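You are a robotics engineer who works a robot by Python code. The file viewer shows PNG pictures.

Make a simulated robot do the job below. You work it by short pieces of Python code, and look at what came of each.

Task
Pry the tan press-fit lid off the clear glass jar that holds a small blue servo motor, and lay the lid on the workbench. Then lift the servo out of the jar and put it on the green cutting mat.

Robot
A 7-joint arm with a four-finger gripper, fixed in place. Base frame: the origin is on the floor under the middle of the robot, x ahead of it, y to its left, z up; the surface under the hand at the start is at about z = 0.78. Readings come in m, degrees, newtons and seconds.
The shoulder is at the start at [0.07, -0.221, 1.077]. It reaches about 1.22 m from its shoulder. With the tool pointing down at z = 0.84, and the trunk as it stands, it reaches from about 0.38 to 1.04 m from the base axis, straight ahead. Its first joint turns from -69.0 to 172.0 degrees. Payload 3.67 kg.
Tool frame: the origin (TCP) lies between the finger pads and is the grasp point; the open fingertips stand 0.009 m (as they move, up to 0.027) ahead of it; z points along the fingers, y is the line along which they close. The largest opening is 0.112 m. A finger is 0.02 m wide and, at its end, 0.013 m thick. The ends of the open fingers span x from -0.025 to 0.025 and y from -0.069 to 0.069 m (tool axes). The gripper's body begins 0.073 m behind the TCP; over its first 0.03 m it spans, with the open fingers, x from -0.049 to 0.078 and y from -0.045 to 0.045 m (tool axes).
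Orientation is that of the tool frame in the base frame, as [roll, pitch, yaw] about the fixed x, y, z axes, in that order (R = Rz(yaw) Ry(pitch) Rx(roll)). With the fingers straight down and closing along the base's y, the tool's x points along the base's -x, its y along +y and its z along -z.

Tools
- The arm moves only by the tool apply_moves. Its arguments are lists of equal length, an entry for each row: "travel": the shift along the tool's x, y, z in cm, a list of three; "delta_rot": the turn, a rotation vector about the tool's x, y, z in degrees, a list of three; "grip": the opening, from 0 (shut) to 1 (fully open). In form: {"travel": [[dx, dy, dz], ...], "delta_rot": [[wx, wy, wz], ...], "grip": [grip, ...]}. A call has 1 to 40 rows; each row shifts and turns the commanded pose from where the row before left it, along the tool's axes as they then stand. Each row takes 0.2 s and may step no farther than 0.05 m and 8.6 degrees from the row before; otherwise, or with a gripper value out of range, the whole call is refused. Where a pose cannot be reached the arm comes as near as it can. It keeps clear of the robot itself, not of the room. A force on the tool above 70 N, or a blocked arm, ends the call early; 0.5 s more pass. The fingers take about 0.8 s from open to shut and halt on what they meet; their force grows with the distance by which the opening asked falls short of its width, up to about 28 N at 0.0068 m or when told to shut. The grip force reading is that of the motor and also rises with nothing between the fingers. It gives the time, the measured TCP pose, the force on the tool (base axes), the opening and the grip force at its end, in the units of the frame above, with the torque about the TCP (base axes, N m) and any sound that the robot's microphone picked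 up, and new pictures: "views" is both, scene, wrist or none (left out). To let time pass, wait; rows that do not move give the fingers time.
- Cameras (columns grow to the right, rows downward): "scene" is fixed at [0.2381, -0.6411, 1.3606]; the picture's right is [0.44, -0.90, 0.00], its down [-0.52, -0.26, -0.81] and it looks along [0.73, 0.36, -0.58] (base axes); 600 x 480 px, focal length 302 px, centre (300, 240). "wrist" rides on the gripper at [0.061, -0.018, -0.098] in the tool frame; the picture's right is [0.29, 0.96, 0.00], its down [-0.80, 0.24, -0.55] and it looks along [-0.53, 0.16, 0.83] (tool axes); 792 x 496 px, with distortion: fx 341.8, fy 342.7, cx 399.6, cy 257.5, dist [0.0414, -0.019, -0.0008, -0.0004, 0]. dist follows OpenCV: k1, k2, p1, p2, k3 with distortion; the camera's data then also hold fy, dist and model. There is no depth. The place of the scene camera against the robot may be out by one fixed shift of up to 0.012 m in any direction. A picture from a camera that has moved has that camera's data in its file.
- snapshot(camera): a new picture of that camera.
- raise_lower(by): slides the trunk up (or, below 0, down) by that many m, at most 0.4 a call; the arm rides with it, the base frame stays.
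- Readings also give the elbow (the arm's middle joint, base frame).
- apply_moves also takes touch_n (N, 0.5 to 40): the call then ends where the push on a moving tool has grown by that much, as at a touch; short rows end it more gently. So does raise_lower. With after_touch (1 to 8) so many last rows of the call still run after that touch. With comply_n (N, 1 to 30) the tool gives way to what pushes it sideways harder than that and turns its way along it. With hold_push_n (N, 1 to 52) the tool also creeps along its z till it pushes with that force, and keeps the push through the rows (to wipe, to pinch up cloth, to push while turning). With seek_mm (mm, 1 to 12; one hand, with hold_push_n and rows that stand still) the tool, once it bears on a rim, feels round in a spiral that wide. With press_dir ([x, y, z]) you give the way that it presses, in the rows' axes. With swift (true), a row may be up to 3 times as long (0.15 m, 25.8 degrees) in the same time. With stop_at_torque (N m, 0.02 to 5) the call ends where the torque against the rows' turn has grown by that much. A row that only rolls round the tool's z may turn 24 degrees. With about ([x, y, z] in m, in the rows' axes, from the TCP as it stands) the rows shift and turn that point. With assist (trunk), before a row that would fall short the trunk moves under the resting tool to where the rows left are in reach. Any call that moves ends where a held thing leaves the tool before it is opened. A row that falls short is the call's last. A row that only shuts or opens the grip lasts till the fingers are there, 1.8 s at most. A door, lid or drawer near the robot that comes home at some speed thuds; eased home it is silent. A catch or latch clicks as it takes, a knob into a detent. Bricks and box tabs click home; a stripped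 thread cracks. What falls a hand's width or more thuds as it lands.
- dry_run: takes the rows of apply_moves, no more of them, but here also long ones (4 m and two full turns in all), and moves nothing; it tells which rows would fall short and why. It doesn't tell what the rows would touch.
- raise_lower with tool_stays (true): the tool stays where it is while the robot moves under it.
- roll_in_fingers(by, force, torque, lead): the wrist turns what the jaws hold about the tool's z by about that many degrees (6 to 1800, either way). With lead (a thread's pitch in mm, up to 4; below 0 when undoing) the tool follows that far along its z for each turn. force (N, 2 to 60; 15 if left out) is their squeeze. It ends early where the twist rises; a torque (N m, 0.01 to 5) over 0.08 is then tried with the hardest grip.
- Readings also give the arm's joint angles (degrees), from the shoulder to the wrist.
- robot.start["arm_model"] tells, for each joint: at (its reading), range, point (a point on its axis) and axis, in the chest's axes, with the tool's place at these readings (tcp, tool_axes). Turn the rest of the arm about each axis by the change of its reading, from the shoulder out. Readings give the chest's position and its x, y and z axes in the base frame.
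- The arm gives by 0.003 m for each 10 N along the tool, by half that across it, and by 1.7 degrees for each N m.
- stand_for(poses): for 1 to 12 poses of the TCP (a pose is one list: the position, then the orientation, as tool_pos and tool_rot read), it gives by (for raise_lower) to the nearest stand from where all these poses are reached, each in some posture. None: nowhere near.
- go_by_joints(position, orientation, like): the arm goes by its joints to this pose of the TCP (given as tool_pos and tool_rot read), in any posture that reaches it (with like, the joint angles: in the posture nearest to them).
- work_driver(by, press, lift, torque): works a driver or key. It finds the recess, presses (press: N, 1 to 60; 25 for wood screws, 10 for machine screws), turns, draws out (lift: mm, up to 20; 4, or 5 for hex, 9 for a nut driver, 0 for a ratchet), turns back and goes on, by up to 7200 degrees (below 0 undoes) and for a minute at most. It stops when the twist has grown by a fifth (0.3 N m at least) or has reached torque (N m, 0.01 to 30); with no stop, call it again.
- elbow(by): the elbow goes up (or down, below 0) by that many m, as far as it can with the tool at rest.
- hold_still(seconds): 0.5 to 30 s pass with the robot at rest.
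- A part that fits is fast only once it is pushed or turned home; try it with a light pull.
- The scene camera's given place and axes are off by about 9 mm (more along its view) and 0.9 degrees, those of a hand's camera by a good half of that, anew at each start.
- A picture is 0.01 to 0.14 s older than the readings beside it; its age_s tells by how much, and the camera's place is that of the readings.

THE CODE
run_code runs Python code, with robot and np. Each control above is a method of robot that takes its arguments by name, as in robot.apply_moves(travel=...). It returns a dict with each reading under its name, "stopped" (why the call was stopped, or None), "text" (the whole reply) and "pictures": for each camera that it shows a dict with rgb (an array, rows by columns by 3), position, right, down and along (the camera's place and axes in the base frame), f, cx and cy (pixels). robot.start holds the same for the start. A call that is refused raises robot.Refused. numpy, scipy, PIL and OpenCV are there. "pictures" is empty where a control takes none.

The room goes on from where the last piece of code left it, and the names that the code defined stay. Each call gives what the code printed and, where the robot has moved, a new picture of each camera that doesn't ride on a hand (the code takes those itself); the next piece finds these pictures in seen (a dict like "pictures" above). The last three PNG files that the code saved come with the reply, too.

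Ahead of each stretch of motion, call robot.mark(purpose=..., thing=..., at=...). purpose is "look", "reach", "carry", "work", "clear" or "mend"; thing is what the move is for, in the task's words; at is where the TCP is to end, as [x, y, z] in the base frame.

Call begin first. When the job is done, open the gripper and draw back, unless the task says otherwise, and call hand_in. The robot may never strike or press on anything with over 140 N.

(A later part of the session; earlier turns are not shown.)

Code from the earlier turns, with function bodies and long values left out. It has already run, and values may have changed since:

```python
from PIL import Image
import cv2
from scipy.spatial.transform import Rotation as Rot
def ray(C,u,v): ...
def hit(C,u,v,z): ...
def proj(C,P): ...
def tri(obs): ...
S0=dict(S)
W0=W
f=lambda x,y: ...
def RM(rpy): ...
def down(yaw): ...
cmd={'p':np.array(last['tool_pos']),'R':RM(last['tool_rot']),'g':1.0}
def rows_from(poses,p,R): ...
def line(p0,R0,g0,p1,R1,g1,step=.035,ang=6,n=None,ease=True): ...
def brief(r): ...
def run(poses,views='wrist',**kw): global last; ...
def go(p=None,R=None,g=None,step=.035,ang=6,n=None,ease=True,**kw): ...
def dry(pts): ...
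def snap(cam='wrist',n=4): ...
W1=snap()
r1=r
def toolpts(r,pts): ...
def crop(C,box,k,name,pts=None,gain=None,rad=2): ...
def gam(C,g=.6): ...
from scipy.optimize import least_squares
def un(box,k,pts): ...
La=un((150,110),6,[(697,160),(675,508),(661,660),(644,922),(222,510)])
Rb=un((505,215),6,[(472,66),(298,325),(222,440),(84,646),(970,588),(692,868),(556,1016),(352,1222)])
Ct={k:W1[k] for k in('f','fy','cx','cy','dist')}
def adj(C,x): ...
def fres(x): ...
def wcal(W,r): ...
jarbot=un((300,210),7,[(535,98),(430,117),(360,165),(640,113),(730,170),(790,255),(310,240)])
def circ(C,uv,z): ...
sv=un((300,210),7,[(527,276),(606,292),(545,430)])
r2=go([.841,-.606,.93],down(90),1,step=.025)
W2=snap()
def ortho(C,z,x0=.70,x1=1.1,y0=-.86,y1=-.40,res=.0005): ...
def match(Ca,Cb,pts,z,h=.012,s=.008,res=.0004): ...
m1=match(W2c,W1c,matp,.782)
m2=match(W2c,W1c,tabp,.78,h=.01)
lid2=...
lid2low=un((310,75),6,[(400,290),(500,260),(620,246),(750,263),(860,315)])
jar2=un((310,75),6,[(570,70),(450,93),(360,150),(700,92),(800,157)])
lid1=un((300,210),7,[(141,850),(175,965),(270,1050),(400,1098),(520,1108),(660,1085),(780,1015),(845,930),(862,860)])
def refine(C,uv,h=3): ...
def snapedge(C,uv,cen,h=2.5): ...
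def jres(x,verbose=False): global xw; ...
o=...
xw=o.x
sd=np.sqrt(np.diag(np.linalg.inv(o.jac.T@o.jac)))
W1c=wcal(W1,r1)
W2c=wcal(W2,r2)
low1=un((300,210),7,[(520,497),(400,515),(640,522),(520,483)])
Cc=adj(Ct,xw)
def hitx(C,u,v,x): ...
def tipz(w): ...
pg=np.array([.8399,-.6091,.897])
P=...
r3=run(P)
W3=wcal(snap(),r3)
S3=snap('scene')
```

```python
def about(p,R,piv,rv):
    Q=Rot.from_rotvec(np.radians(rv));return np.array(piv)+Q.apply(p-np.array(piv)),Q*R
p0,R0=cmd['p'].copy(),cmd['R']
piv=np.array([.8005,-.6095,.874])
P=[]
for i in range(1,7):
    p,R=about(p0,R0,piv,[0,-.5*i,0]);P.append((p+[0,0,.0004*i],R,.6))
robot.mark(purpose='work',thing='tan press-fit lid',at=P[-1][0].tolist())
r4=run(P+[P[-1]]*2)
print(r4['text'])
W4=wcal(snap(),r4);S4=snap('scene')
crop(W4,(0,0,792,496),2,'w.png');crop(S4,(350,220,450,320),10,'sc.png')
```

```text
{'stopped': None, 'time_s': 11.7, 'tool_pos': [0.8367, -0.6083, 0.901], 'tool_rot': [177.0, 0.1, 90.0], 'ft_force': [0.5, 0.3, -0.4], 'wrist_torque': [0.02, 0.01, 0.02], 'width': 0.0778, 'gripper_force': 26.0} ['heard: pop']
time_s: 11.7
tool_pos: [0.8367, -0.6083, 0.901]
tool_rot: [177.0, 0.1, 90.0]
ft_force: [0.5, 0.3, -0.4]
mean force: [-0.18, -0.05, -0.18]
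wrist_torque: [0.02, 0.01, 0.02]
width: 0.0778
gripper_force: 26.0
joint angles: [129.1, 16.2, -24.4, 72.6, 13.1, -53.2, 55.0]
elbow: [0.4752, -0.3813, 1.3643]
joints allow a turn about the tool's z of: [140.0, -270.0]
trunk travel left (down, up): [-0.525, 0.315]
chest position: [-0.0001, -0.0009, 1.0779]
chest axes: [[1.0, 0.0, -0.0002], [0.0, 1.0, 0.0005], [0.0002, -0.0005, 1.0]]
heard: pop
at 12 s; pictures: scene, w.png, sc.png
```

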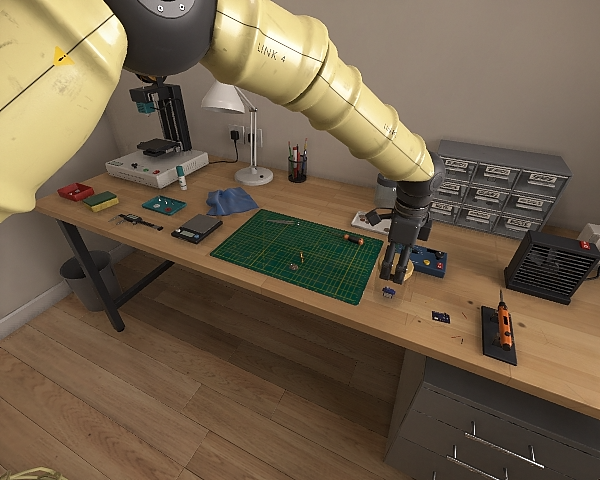

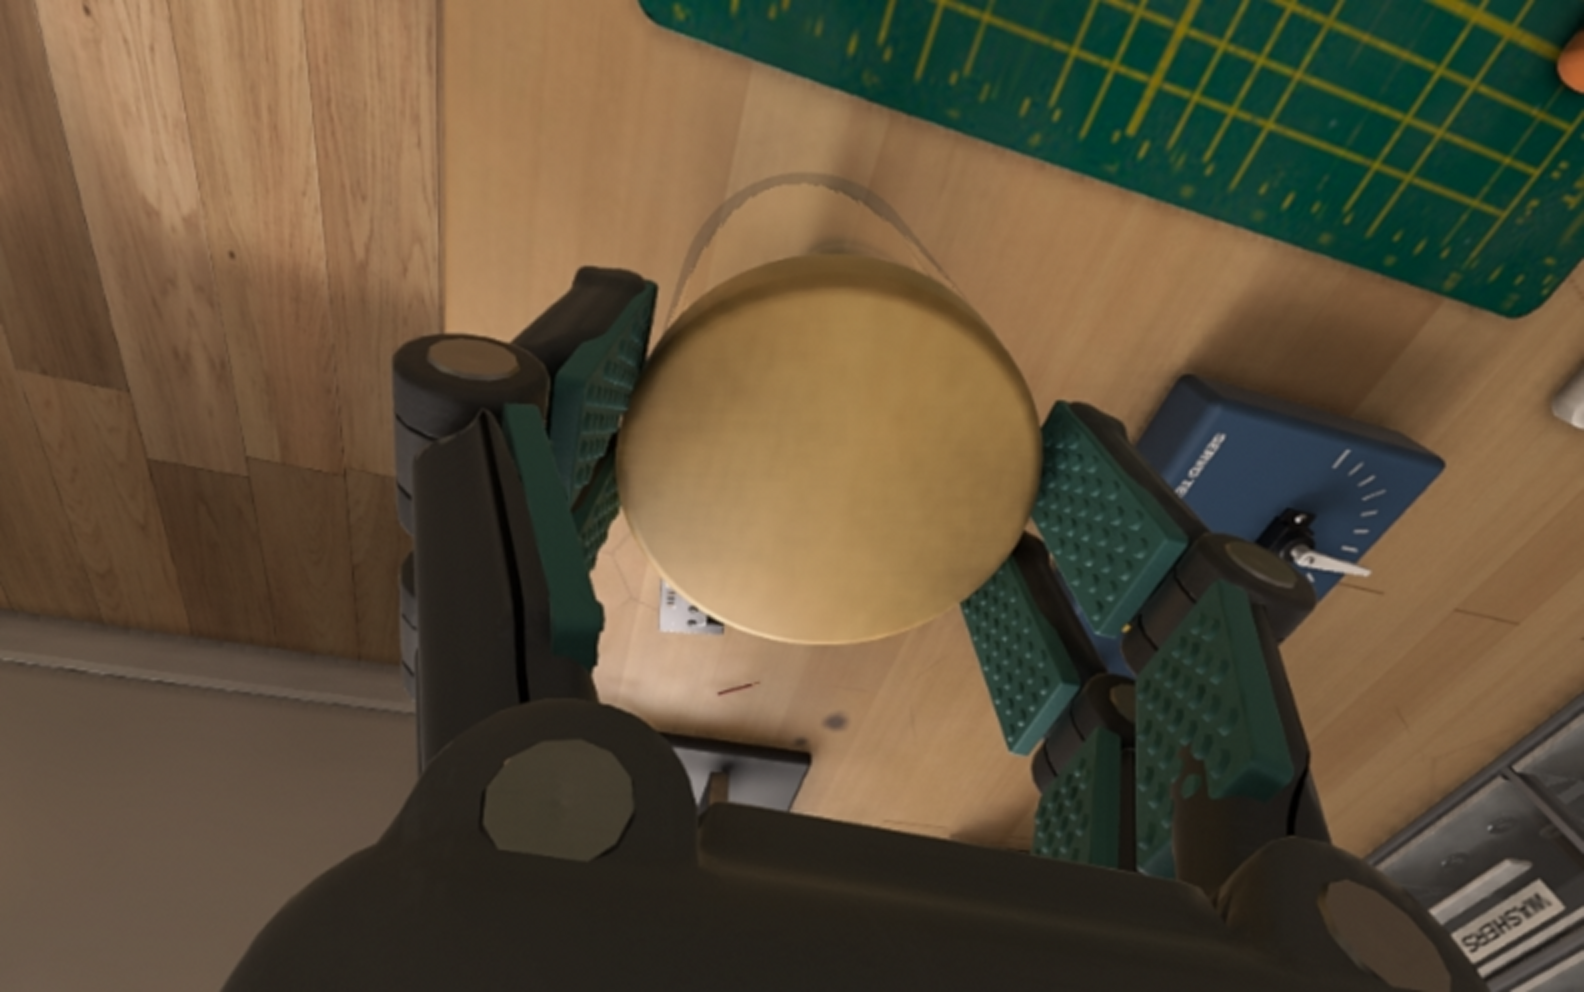

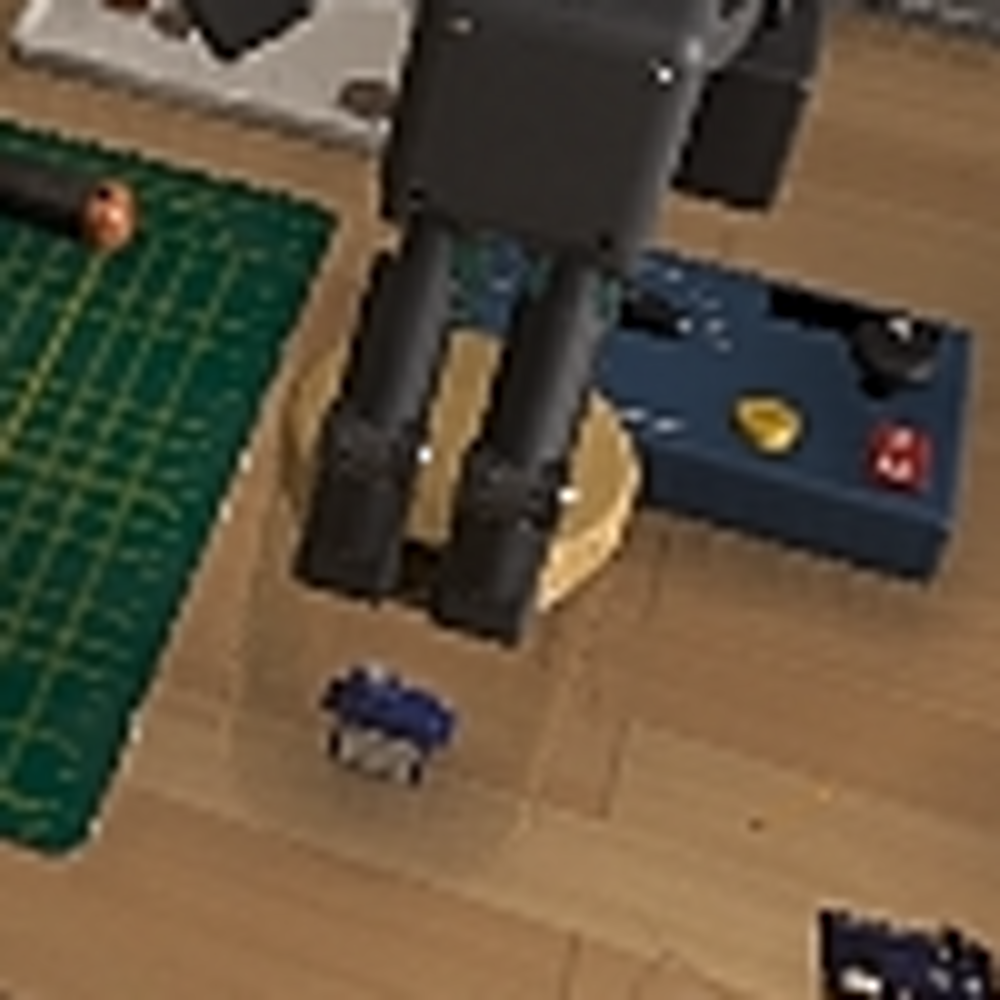

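```python
robot.mark(purpose='carry',thing='tan press-fit lid',at=[.779,-.69,.803])
pa=cmd['p']+[0,0,.018]
P=line(cmd['p'],cmd['R'],.6,pa+[.0008,0,0],RM([179,0,90]),.6,n=4,ease=False)
P+=line(P[-1][0],P[-1][1],.6,[.838,-.612,.94],down(90),.6,n=3,ease=False)
r5=run(P)
W5=wcal(snap(),r5);S5=snap('scene',8)
crop(W5,(200,0,600,400),3,'w.png');crop(S5,(360,235,430,315),14,'sc.png')
A,xs,ys=ortho(W2c,.779,.70,1.0,-.84,-.54,.0003);Image.fromarray(A).save('o.png')
```

```text
{'stopped': None, 'time_s': 13.4, 'tool_pos': [0.8354, -0.6113, 0.9386], 'tool_rot': [180.0, 0.0, 89.8], 'ft_force': [-0.3, 0.2, -0.5], 'wrist_torque': [0.0, 0.0, -0.03], 'width': 0.0778, 'gripper_force': 25.5} []
at 13 s; pictures: scene, w.png, sc.png, o.png
```

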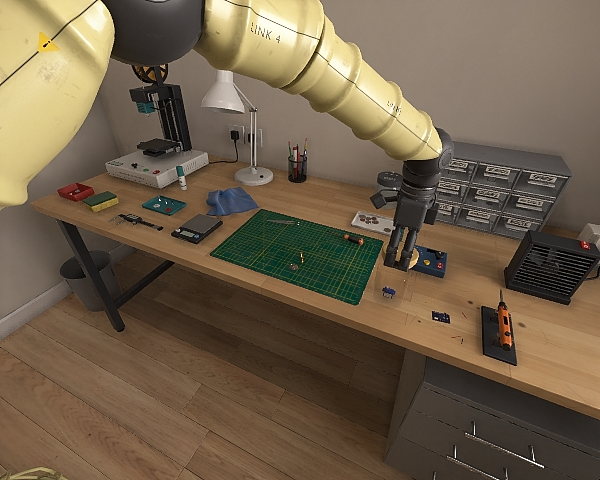

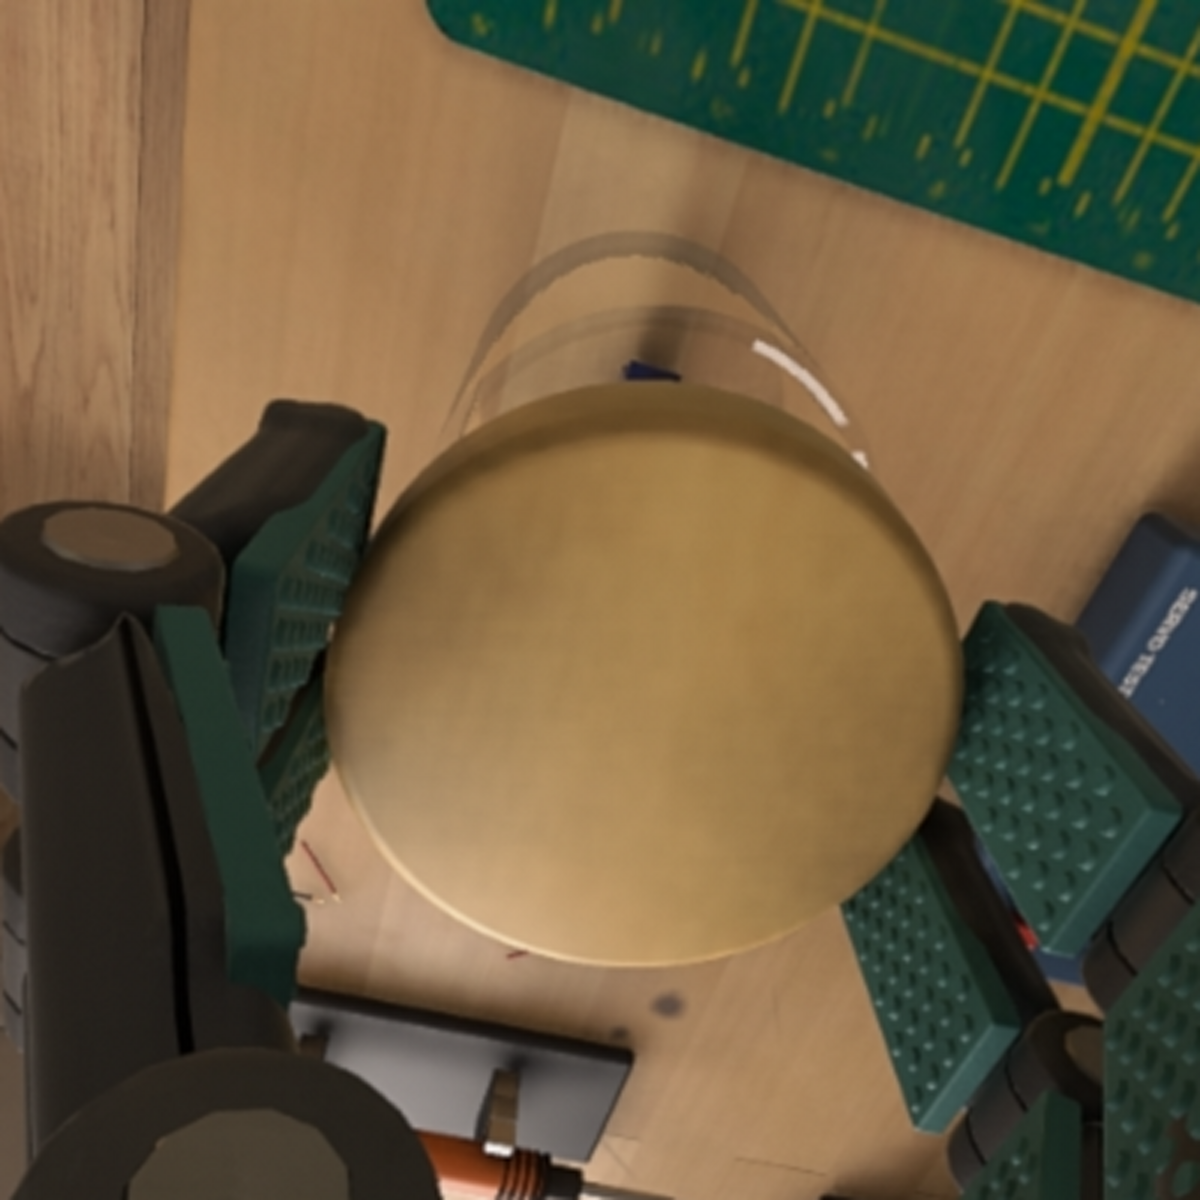

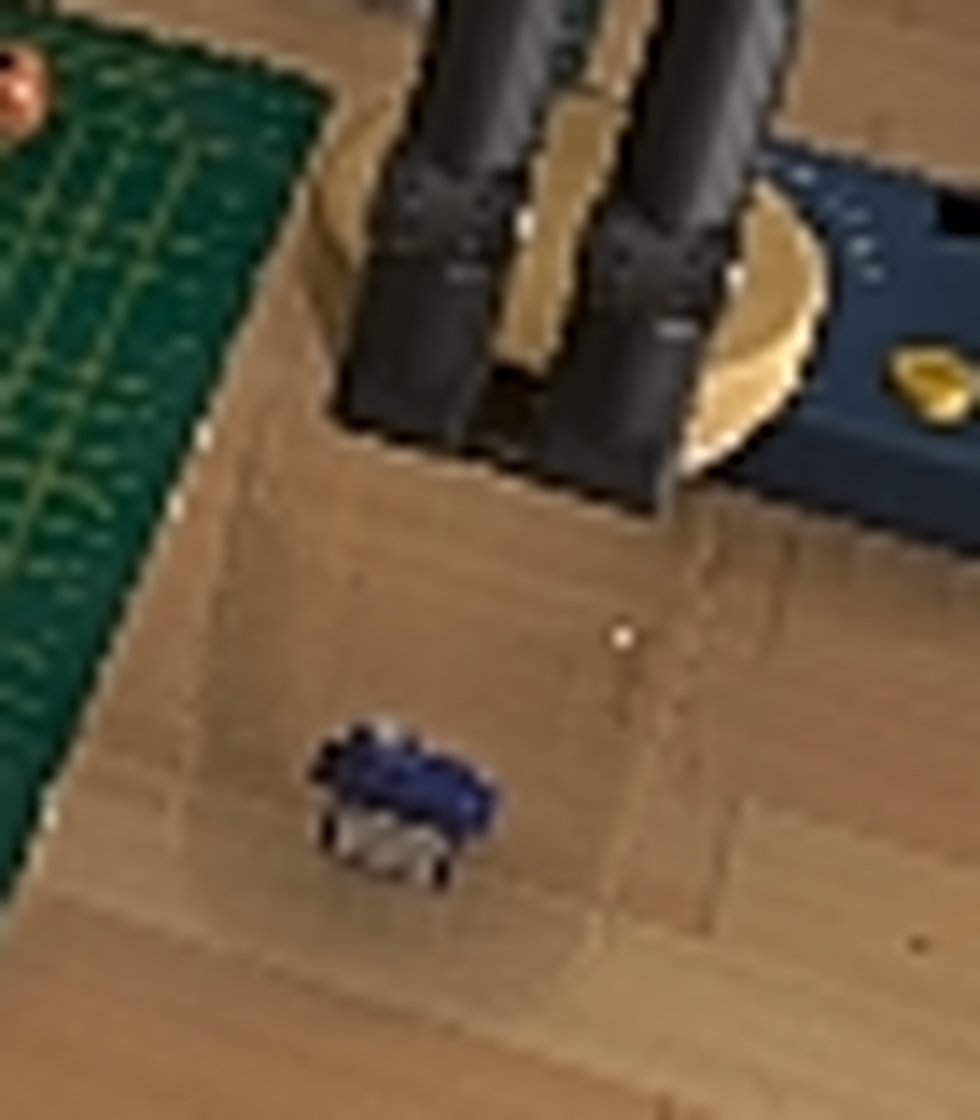

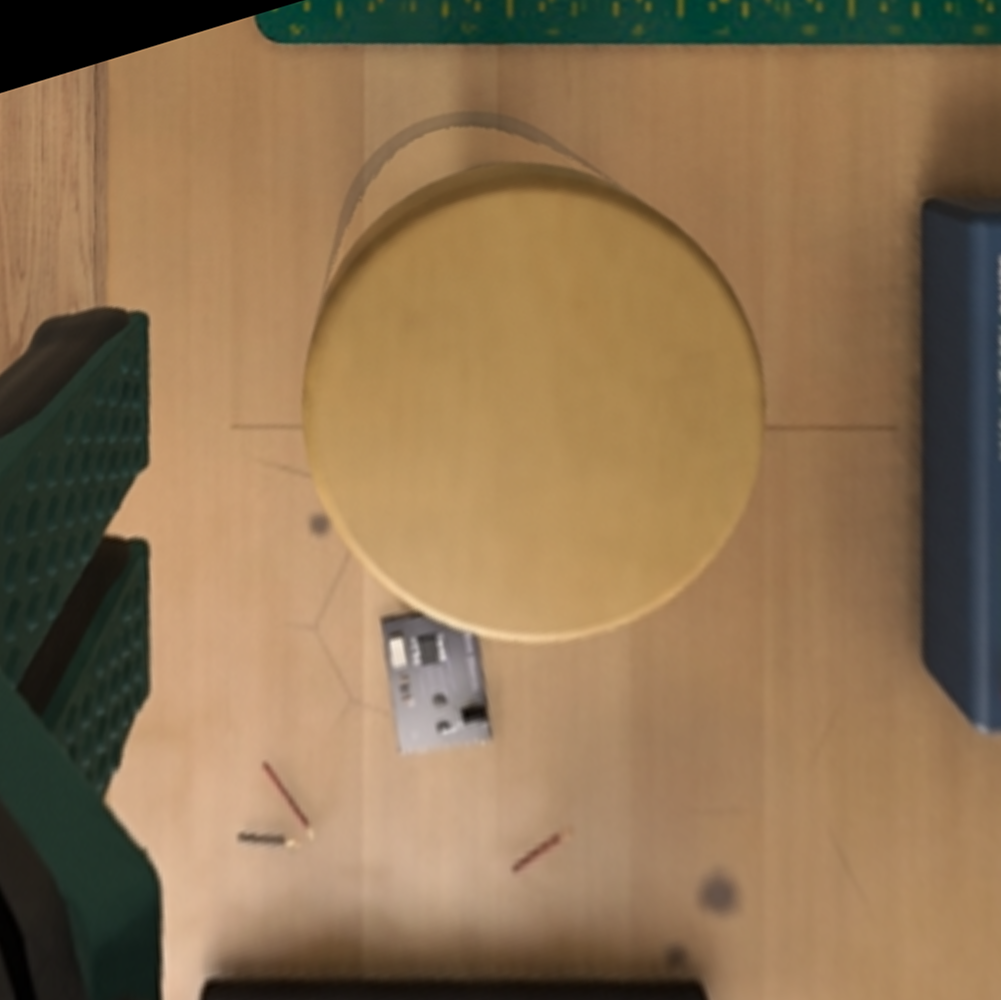

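```python
rim=un((200,0),3,[(660,305),(660,322),(758,340),(754,349),(848,420),(840,426),(560,323),(500,370)])
for z in(.865,.87,.873,.878,.883,.888):print(z,[round(float(np.linalg.norm(hit(W5,*p,z)[:2]-xw[15:17])),4) for p in rim])
W5=wcal(snap(n=12),r5)
crop(W5,(330,60,510,170),7,'w.png',gain=3)
crop(S0,(255,205,315,240),18,'a.png')
crop(W0,(0,170,110,270),9,'b.png')
```

```text
0.865 [0.0389, 0.0365, 0.0375, 0.036, 0.0386, 0.037, 0.0394, 0.0385]
0.87 [0.0398, 0.0374, 0.0381, 0.0367, 0.0384, 0.0369, 0.0402, 0.0391]
0.873 [0.0403, 0.038, 0.0384, 0.0371, 0.0383, 0.0368, 0.0406, 0.0395]
0.878 [0.0411, 0.0389, 0.0391, 0.0378, 0.0382, 0.0368, 0.0415, 0.0401]
0.883 [0.042, 0.0398, 0.0398, 0.0385, 0.0382, 0.0369, 0.0423, 0.0408]
0.888 [0.0428, 0.0407, 0.0405, 0.0392, 0.0383, 0.037, 0.0431, 0.0415]
at 13 s; pictures: w.png, a.png, b.png
```

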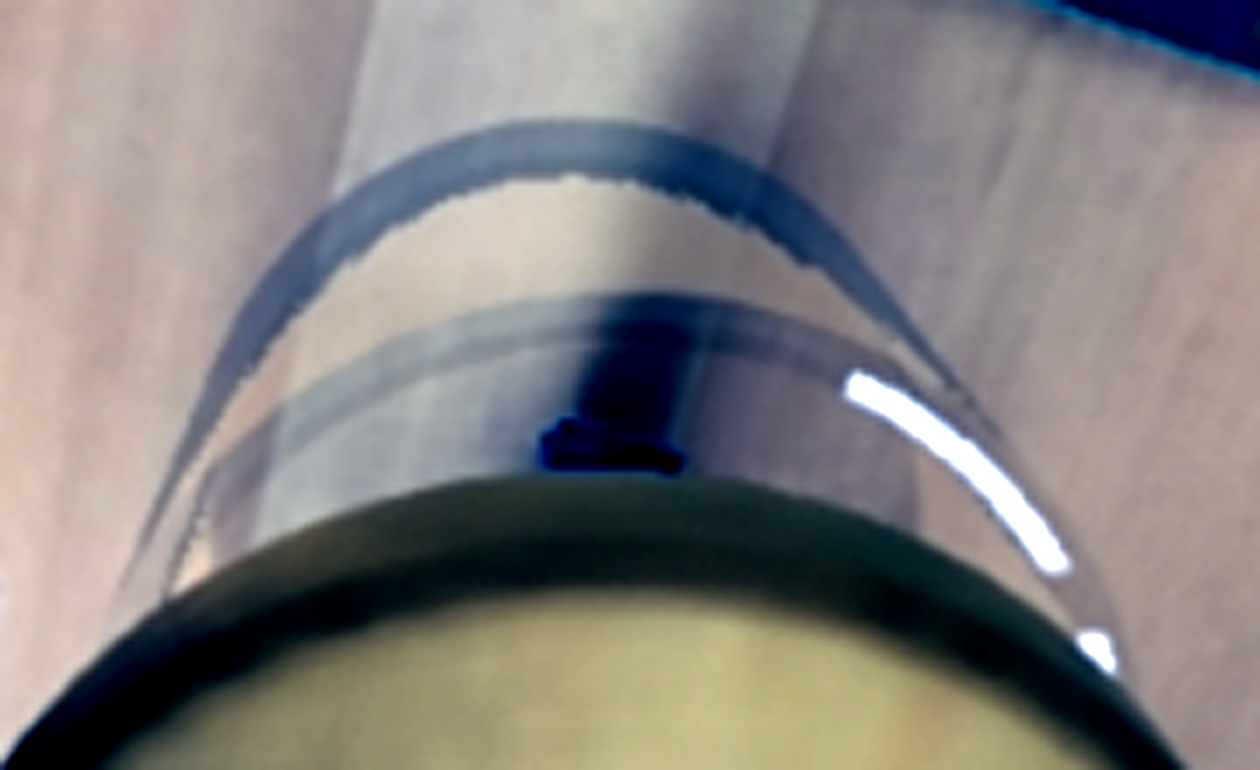

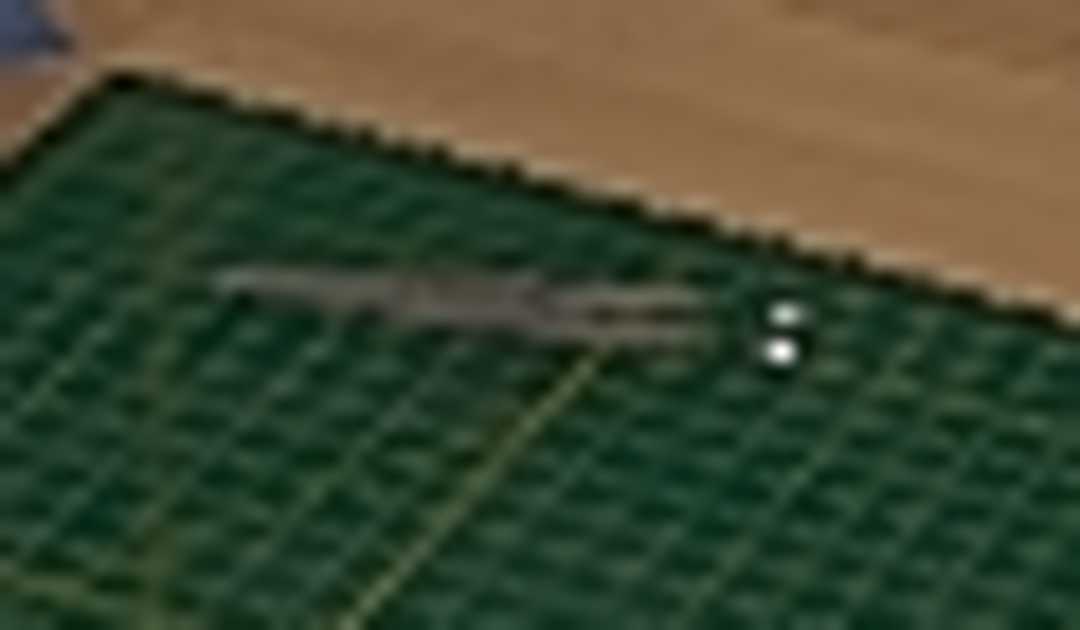

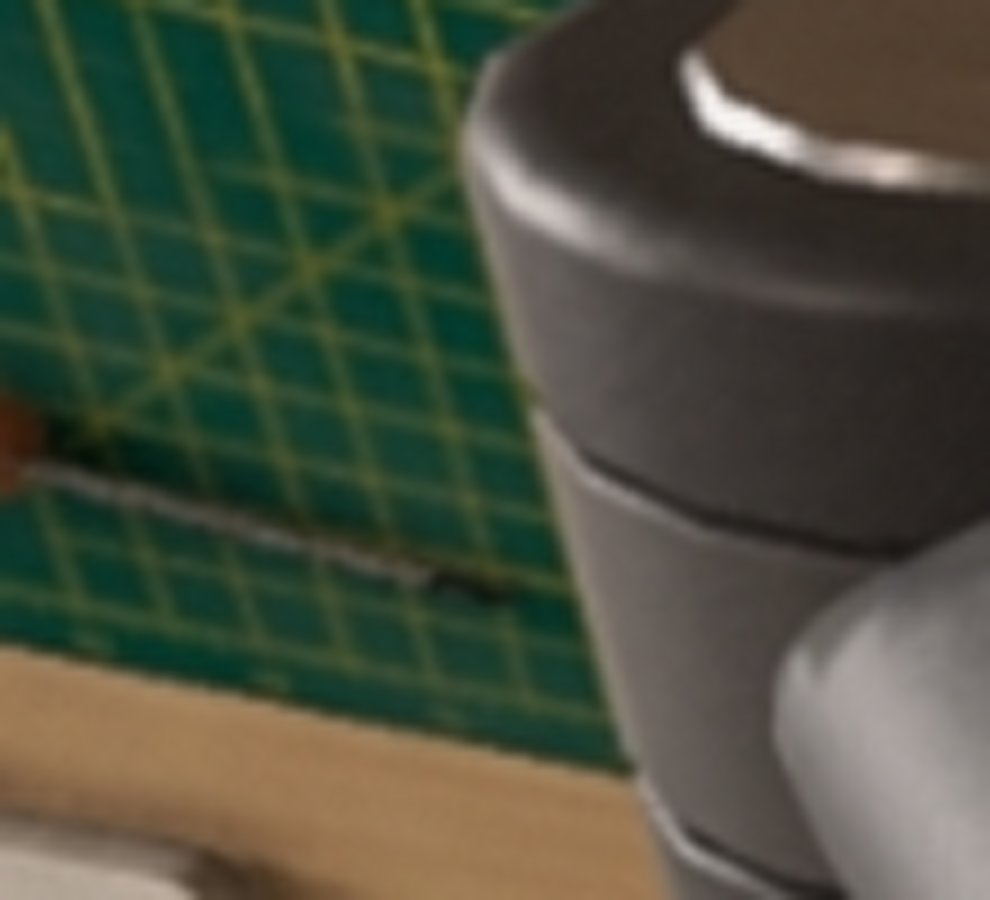

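```python
from scipy.interpolate import PchipInterpolator
def curve(way,step=.025,ang=6,n=None):
    # way: list of (p,R,g); smooth path from cmd through them
    ps=np.array([cmd['p']]+[np.array(w[0],float) for w in way]);Rs=[cmd['R']]+[w[1] for w in way];gs=[cmd['g']]+[w[2] for w in way]
    rv=np.array([(cmd['R'].inv()*R).as_rotvec() for R in Rs])
    d=np.maximum(np.linalg.norm(np.diff(ps,axis=0),axis=1)/step,np.degrees(np.linalg.norm(np.diff(rv,axis=0),axis=1))/ang);s=np.r_[0,np.cumsum(np.maximum(d,1e-3))]
    F=PchipInterpolator(s,np.c_[ps,rv,gs]);n=n or int(np.ceil(s[-1]*1.3));out=[]
    for i in range(1,n+1):
        t=i/n;t=.3*t+.7*t*t*(3-2*t);v=F(t*s[-1]);out.append((v[:3],cmd['R']*Rot.from_rotvec(v[3:6]),float(np.clip(v[6],0,1))))
    return out
D=down(90)
r6=run(curve([([.795,-.675,.935],D,.6),([.781,-.694,.90],D,.6),([.781,-.694,.835],D,.6)],step=.02))
W6=wcal(snap(),r6);S6=snap('scene',8)
crop(W6,(0,0,792,496),2,'w.png');crop(S6,(350,220,470,350),8,'sc.png')
```

```text
{'stopped': None, 'time_s': 16.2, 'tool_pos': [0.7794, -0.6929, 0.8343], 'tool_rot': [180.0, 0.0, 89.8], 'ft_force': [0.2, -0.5, -0.5], 'wrist_torque': [-0.02, 0.04, 0.02], 'width': 0.0778, 'gripper_force': 25.6} []
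at 16 s; pictures: scene, w.png, sc.png
```

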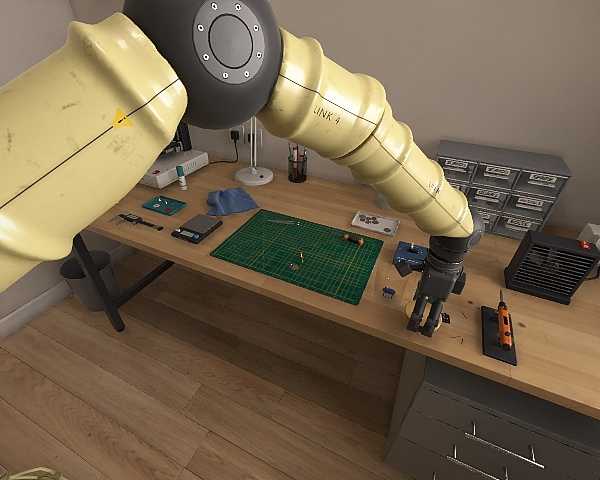

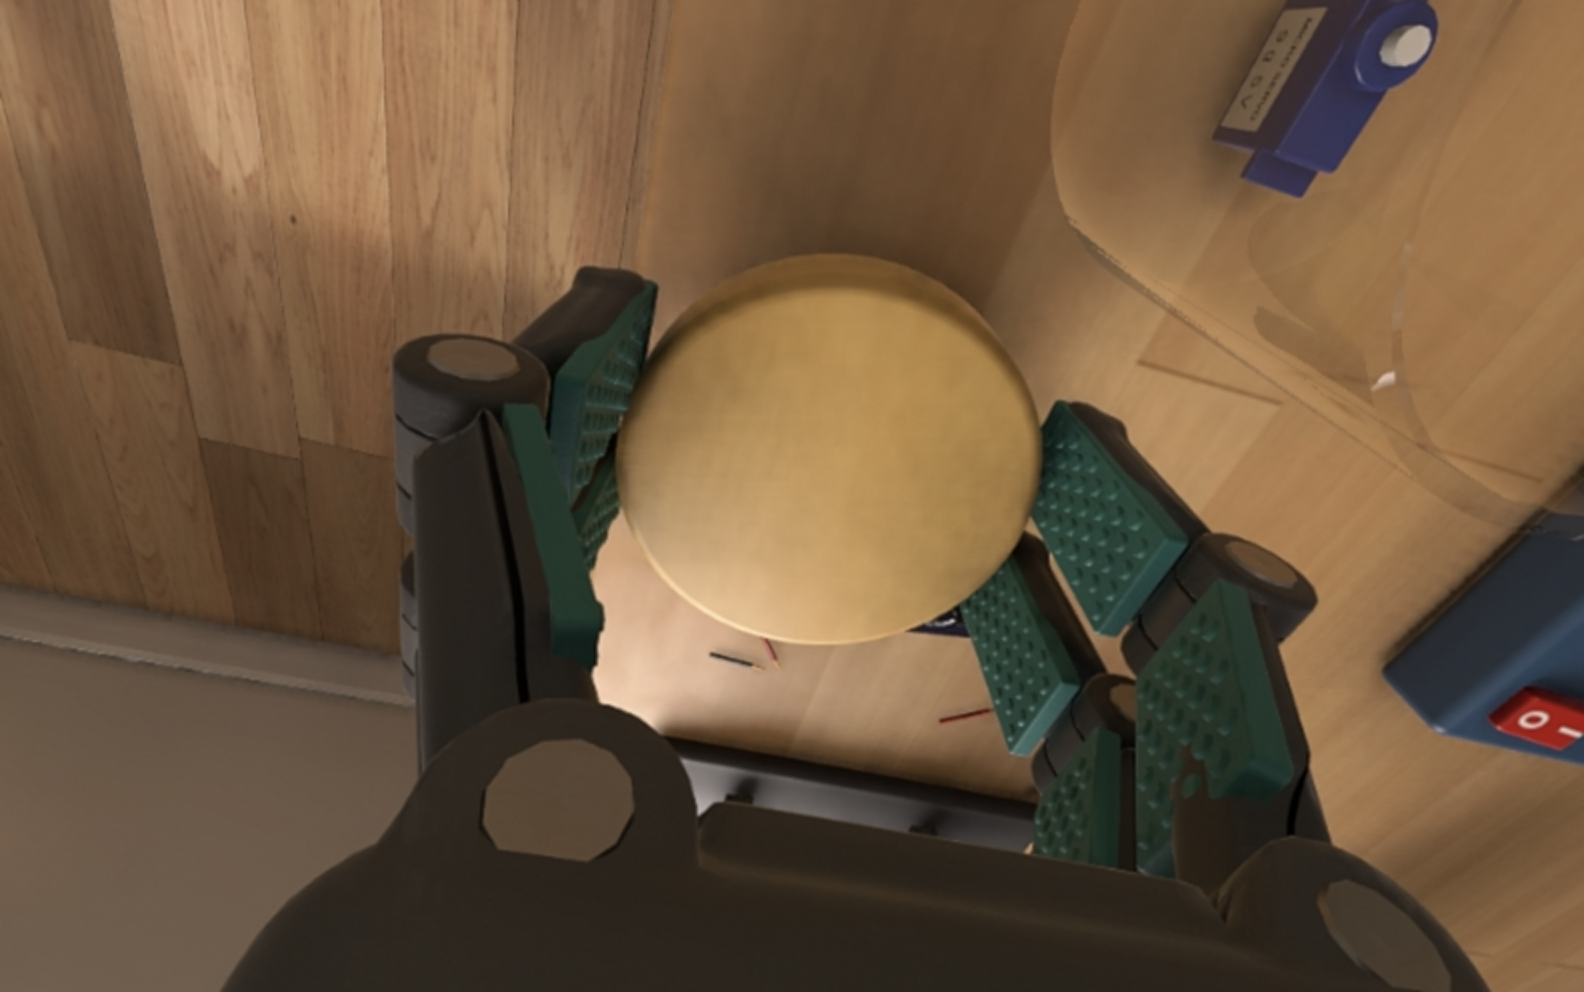

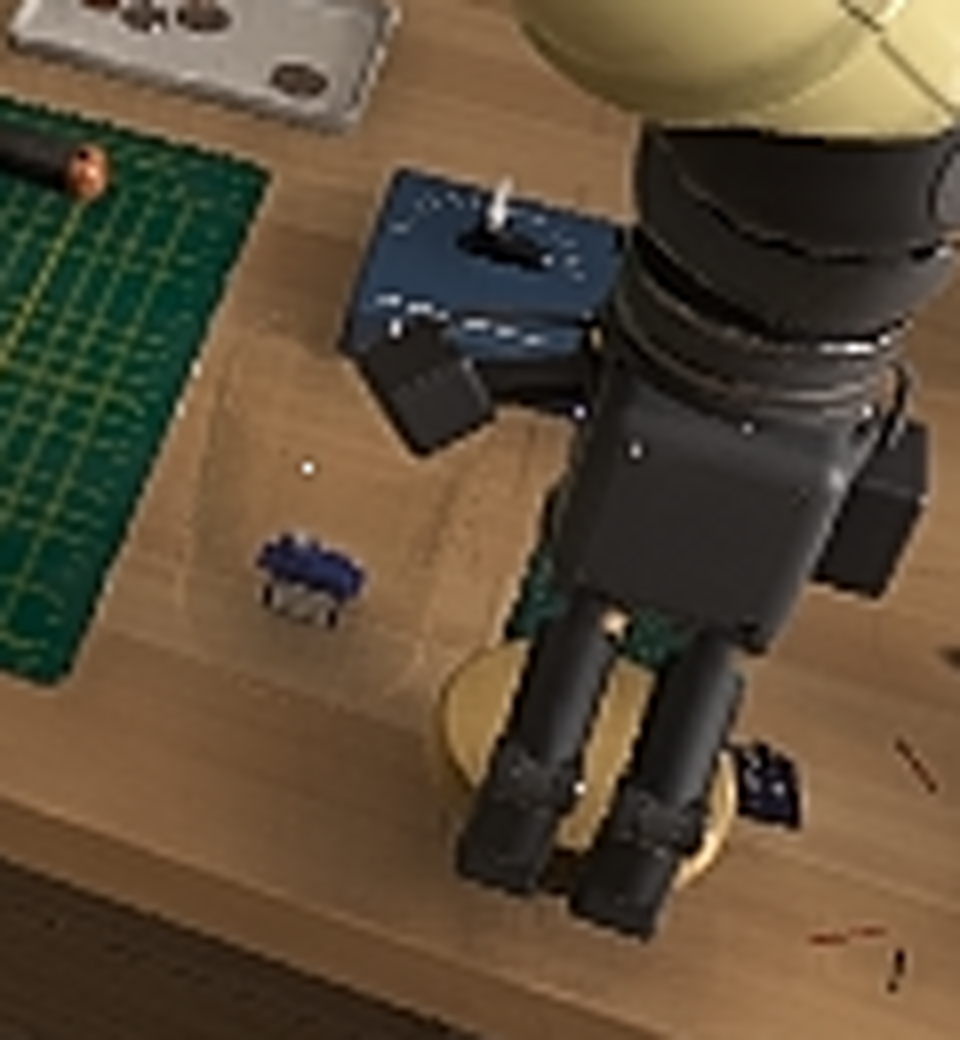

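```python
r7=go([.781,-.694,.801],step=.0025,ease=False,touch_n=2.5)
print(r7['text'])
W7=wcal(snap(n=8),r7);S7=snap('scene',8)
crop(W7,(0,0,792,496),2,'w.png');crop(S7,(350,220,470,350),8,'sc.png')
```

```text
{'stopped': "stopped in row 12: the force on the tool changed by as much as was asked; the commanded pose now lies on the row's line, as far along as the tool got", 'time_s': 19.0, 'tool_pos': [0.7801, -0.6931, 0.8118], 'tool_rot': [179.9, 0.0, 89.8], 'ft_force': [0.2, -0.4, -0.3], 'wrist_torque': [0.01, -0.02, -0.01], 'width': 0.0778, 'gripper_force': 25.3} []
time_s: 19.0
tool_pos: [0.7801, -0.6931, 0.8118]
tool_rot: [179.9, 0.0, 89.8]
ft_force: [0.2, -0.4, -0.3]
wrist_torque: [0.01, -0.02, -0.01]
width: 0.0778
gripper_force: 25.3
joint angles: [124.4, 23.6, -25.5, 72.1, 11.4, -49.8, 49.5]
elbow: [0.4764, -0.4455, 1.3161]
joints allow a turn about the tool's z of: [150.0, -260.0]
trunk travel left (down, up): [-0.525, 0.315]
chest position: [-0.0, -0.001, 1.0778]
chest axes: [[1.0, 0.0, -0.0003], [0.0, 1.0, 0.0007], [0.0003, -0.0007, 1.0]]
stopped in row 12: the force on the tool changed by as much as was asked; the commanded pose now lies on the row's line, as far along as the tool got
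at 19 s; pictures: scene, w.png, sc.png
```

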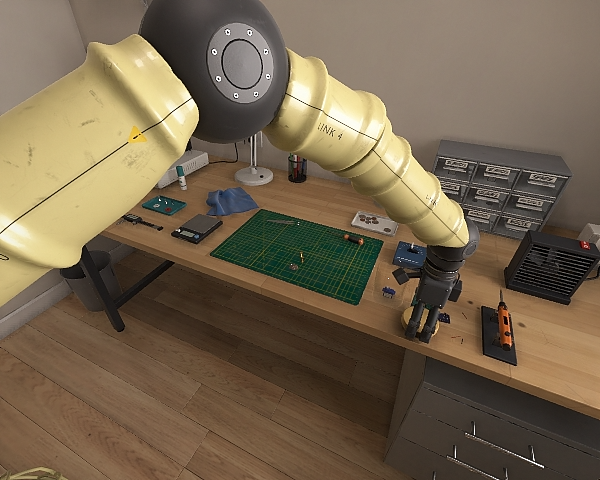

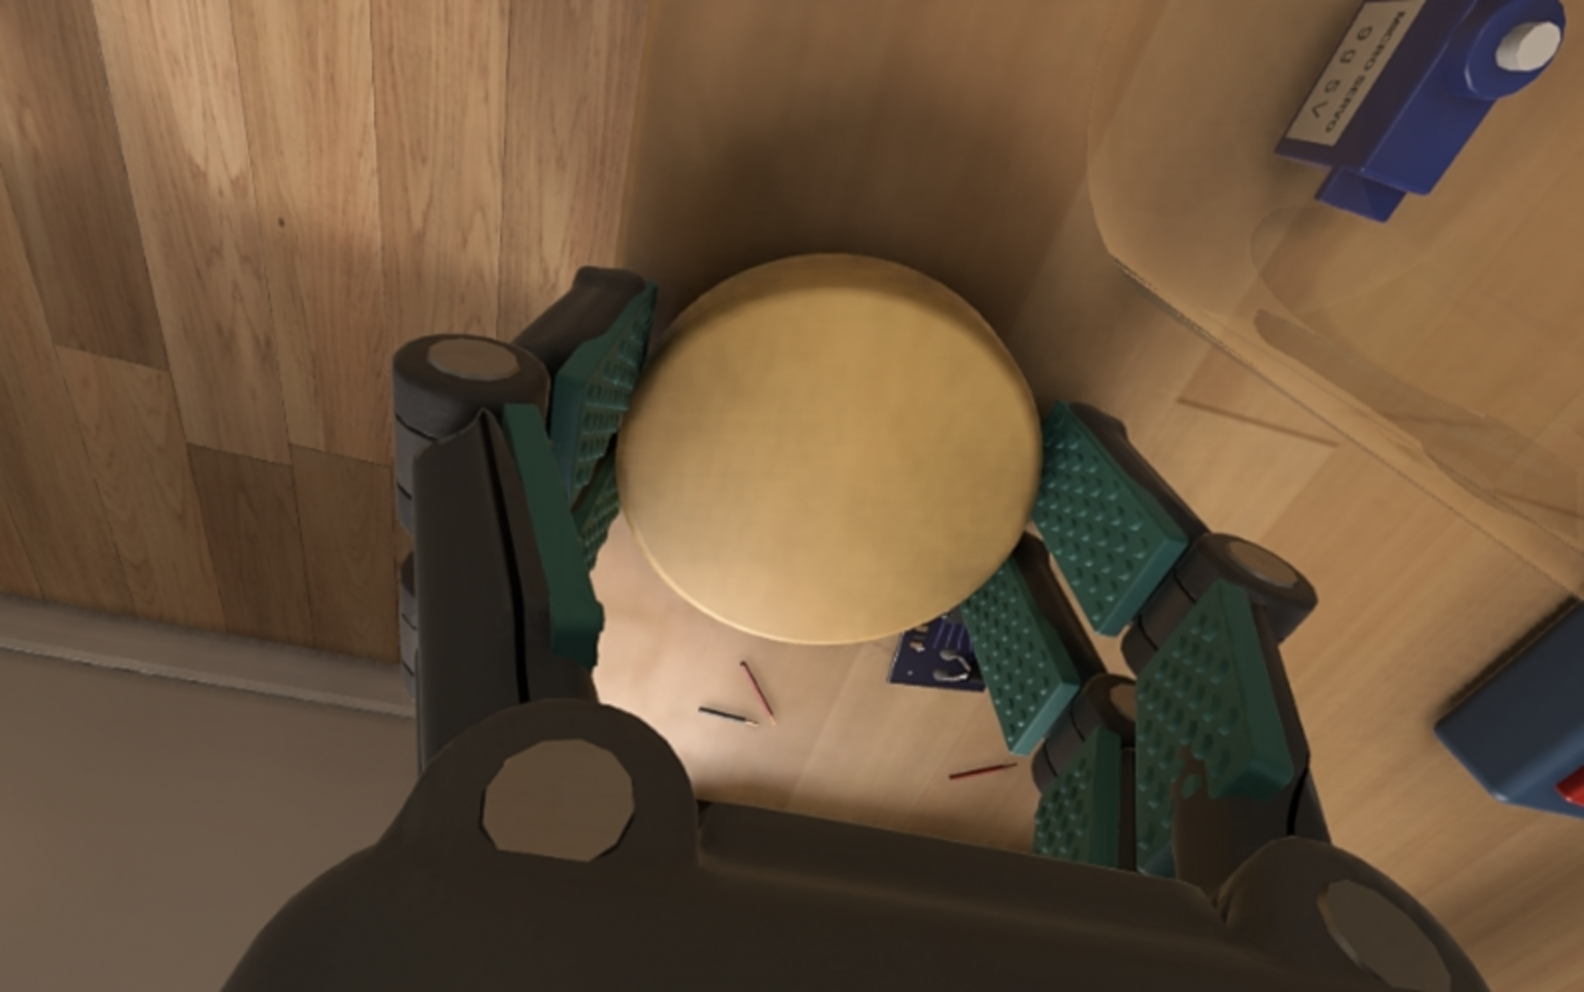

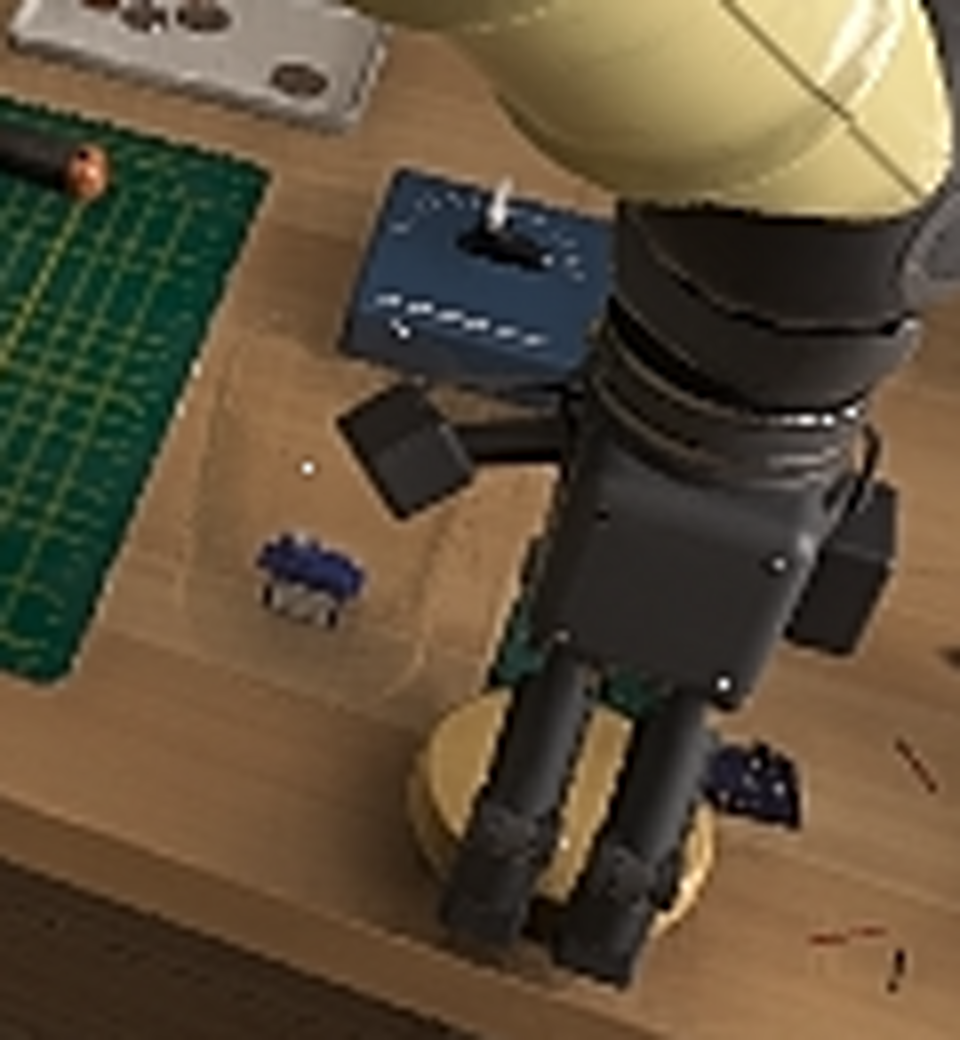

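```python
robot.mark(purpose='clear',thing='tan press-fit lid',at=[.78,-.693,.85])
p=cmd['p'].copy();R=cmd['R']
r8=run([(p,R,.8),(p+[0,0,.004],R,.8),(p+[0,0,.018],R,.8),(p+[0,0,.04],R,.8)])
W8=wcal(r8['pictures']['wrist'],r8)
robot.mark(purpose='reach',thing='small blue servo motor',at=[.839,-.611,.91])
r9=run(curve([([.783,-.69,.905],D,.6),([.812,-.648,.925],D,.33),([.839,-.611,.915],D,.17)],step=.022))
W9=wcal(snap(n=12),r9);S9=snap('scene',8)
crop(W9,(0,0,792,496),2,'w.png');crop(S9,(350,210,470,350),8,'sc.png');crop(W8,(0,0,792,496),1,'a.png')
```

```text
{'stopped': None, 'time_s': 20.5, 'tool_pos': [0.7804, -0.6929, 0.8526], 'tool_rot': [180.0, 0.0, 89.9], 'ft_force': [0.4, 0.1, 0.0], 'wrist_torque': [-0.02, -0.01, -0.02], 'width': 0.0899, 'gripper_force': 0.0} []
{'stopped': None, 'time_s': 23.1, 'tool_pos': [0.8389, -0.6117, 0.9137], 'tool_rot': [-179.8, 0.1, 90.3], 'ft_force': [0.1, -0.7, -0.4], 'wrist_torque': [0.0, 0.0, 0.0], 'width': 0.0183, 'gripper_force': 0.1} []
at 23 s; pictures: scene, w.png, sc.png, a.png
```

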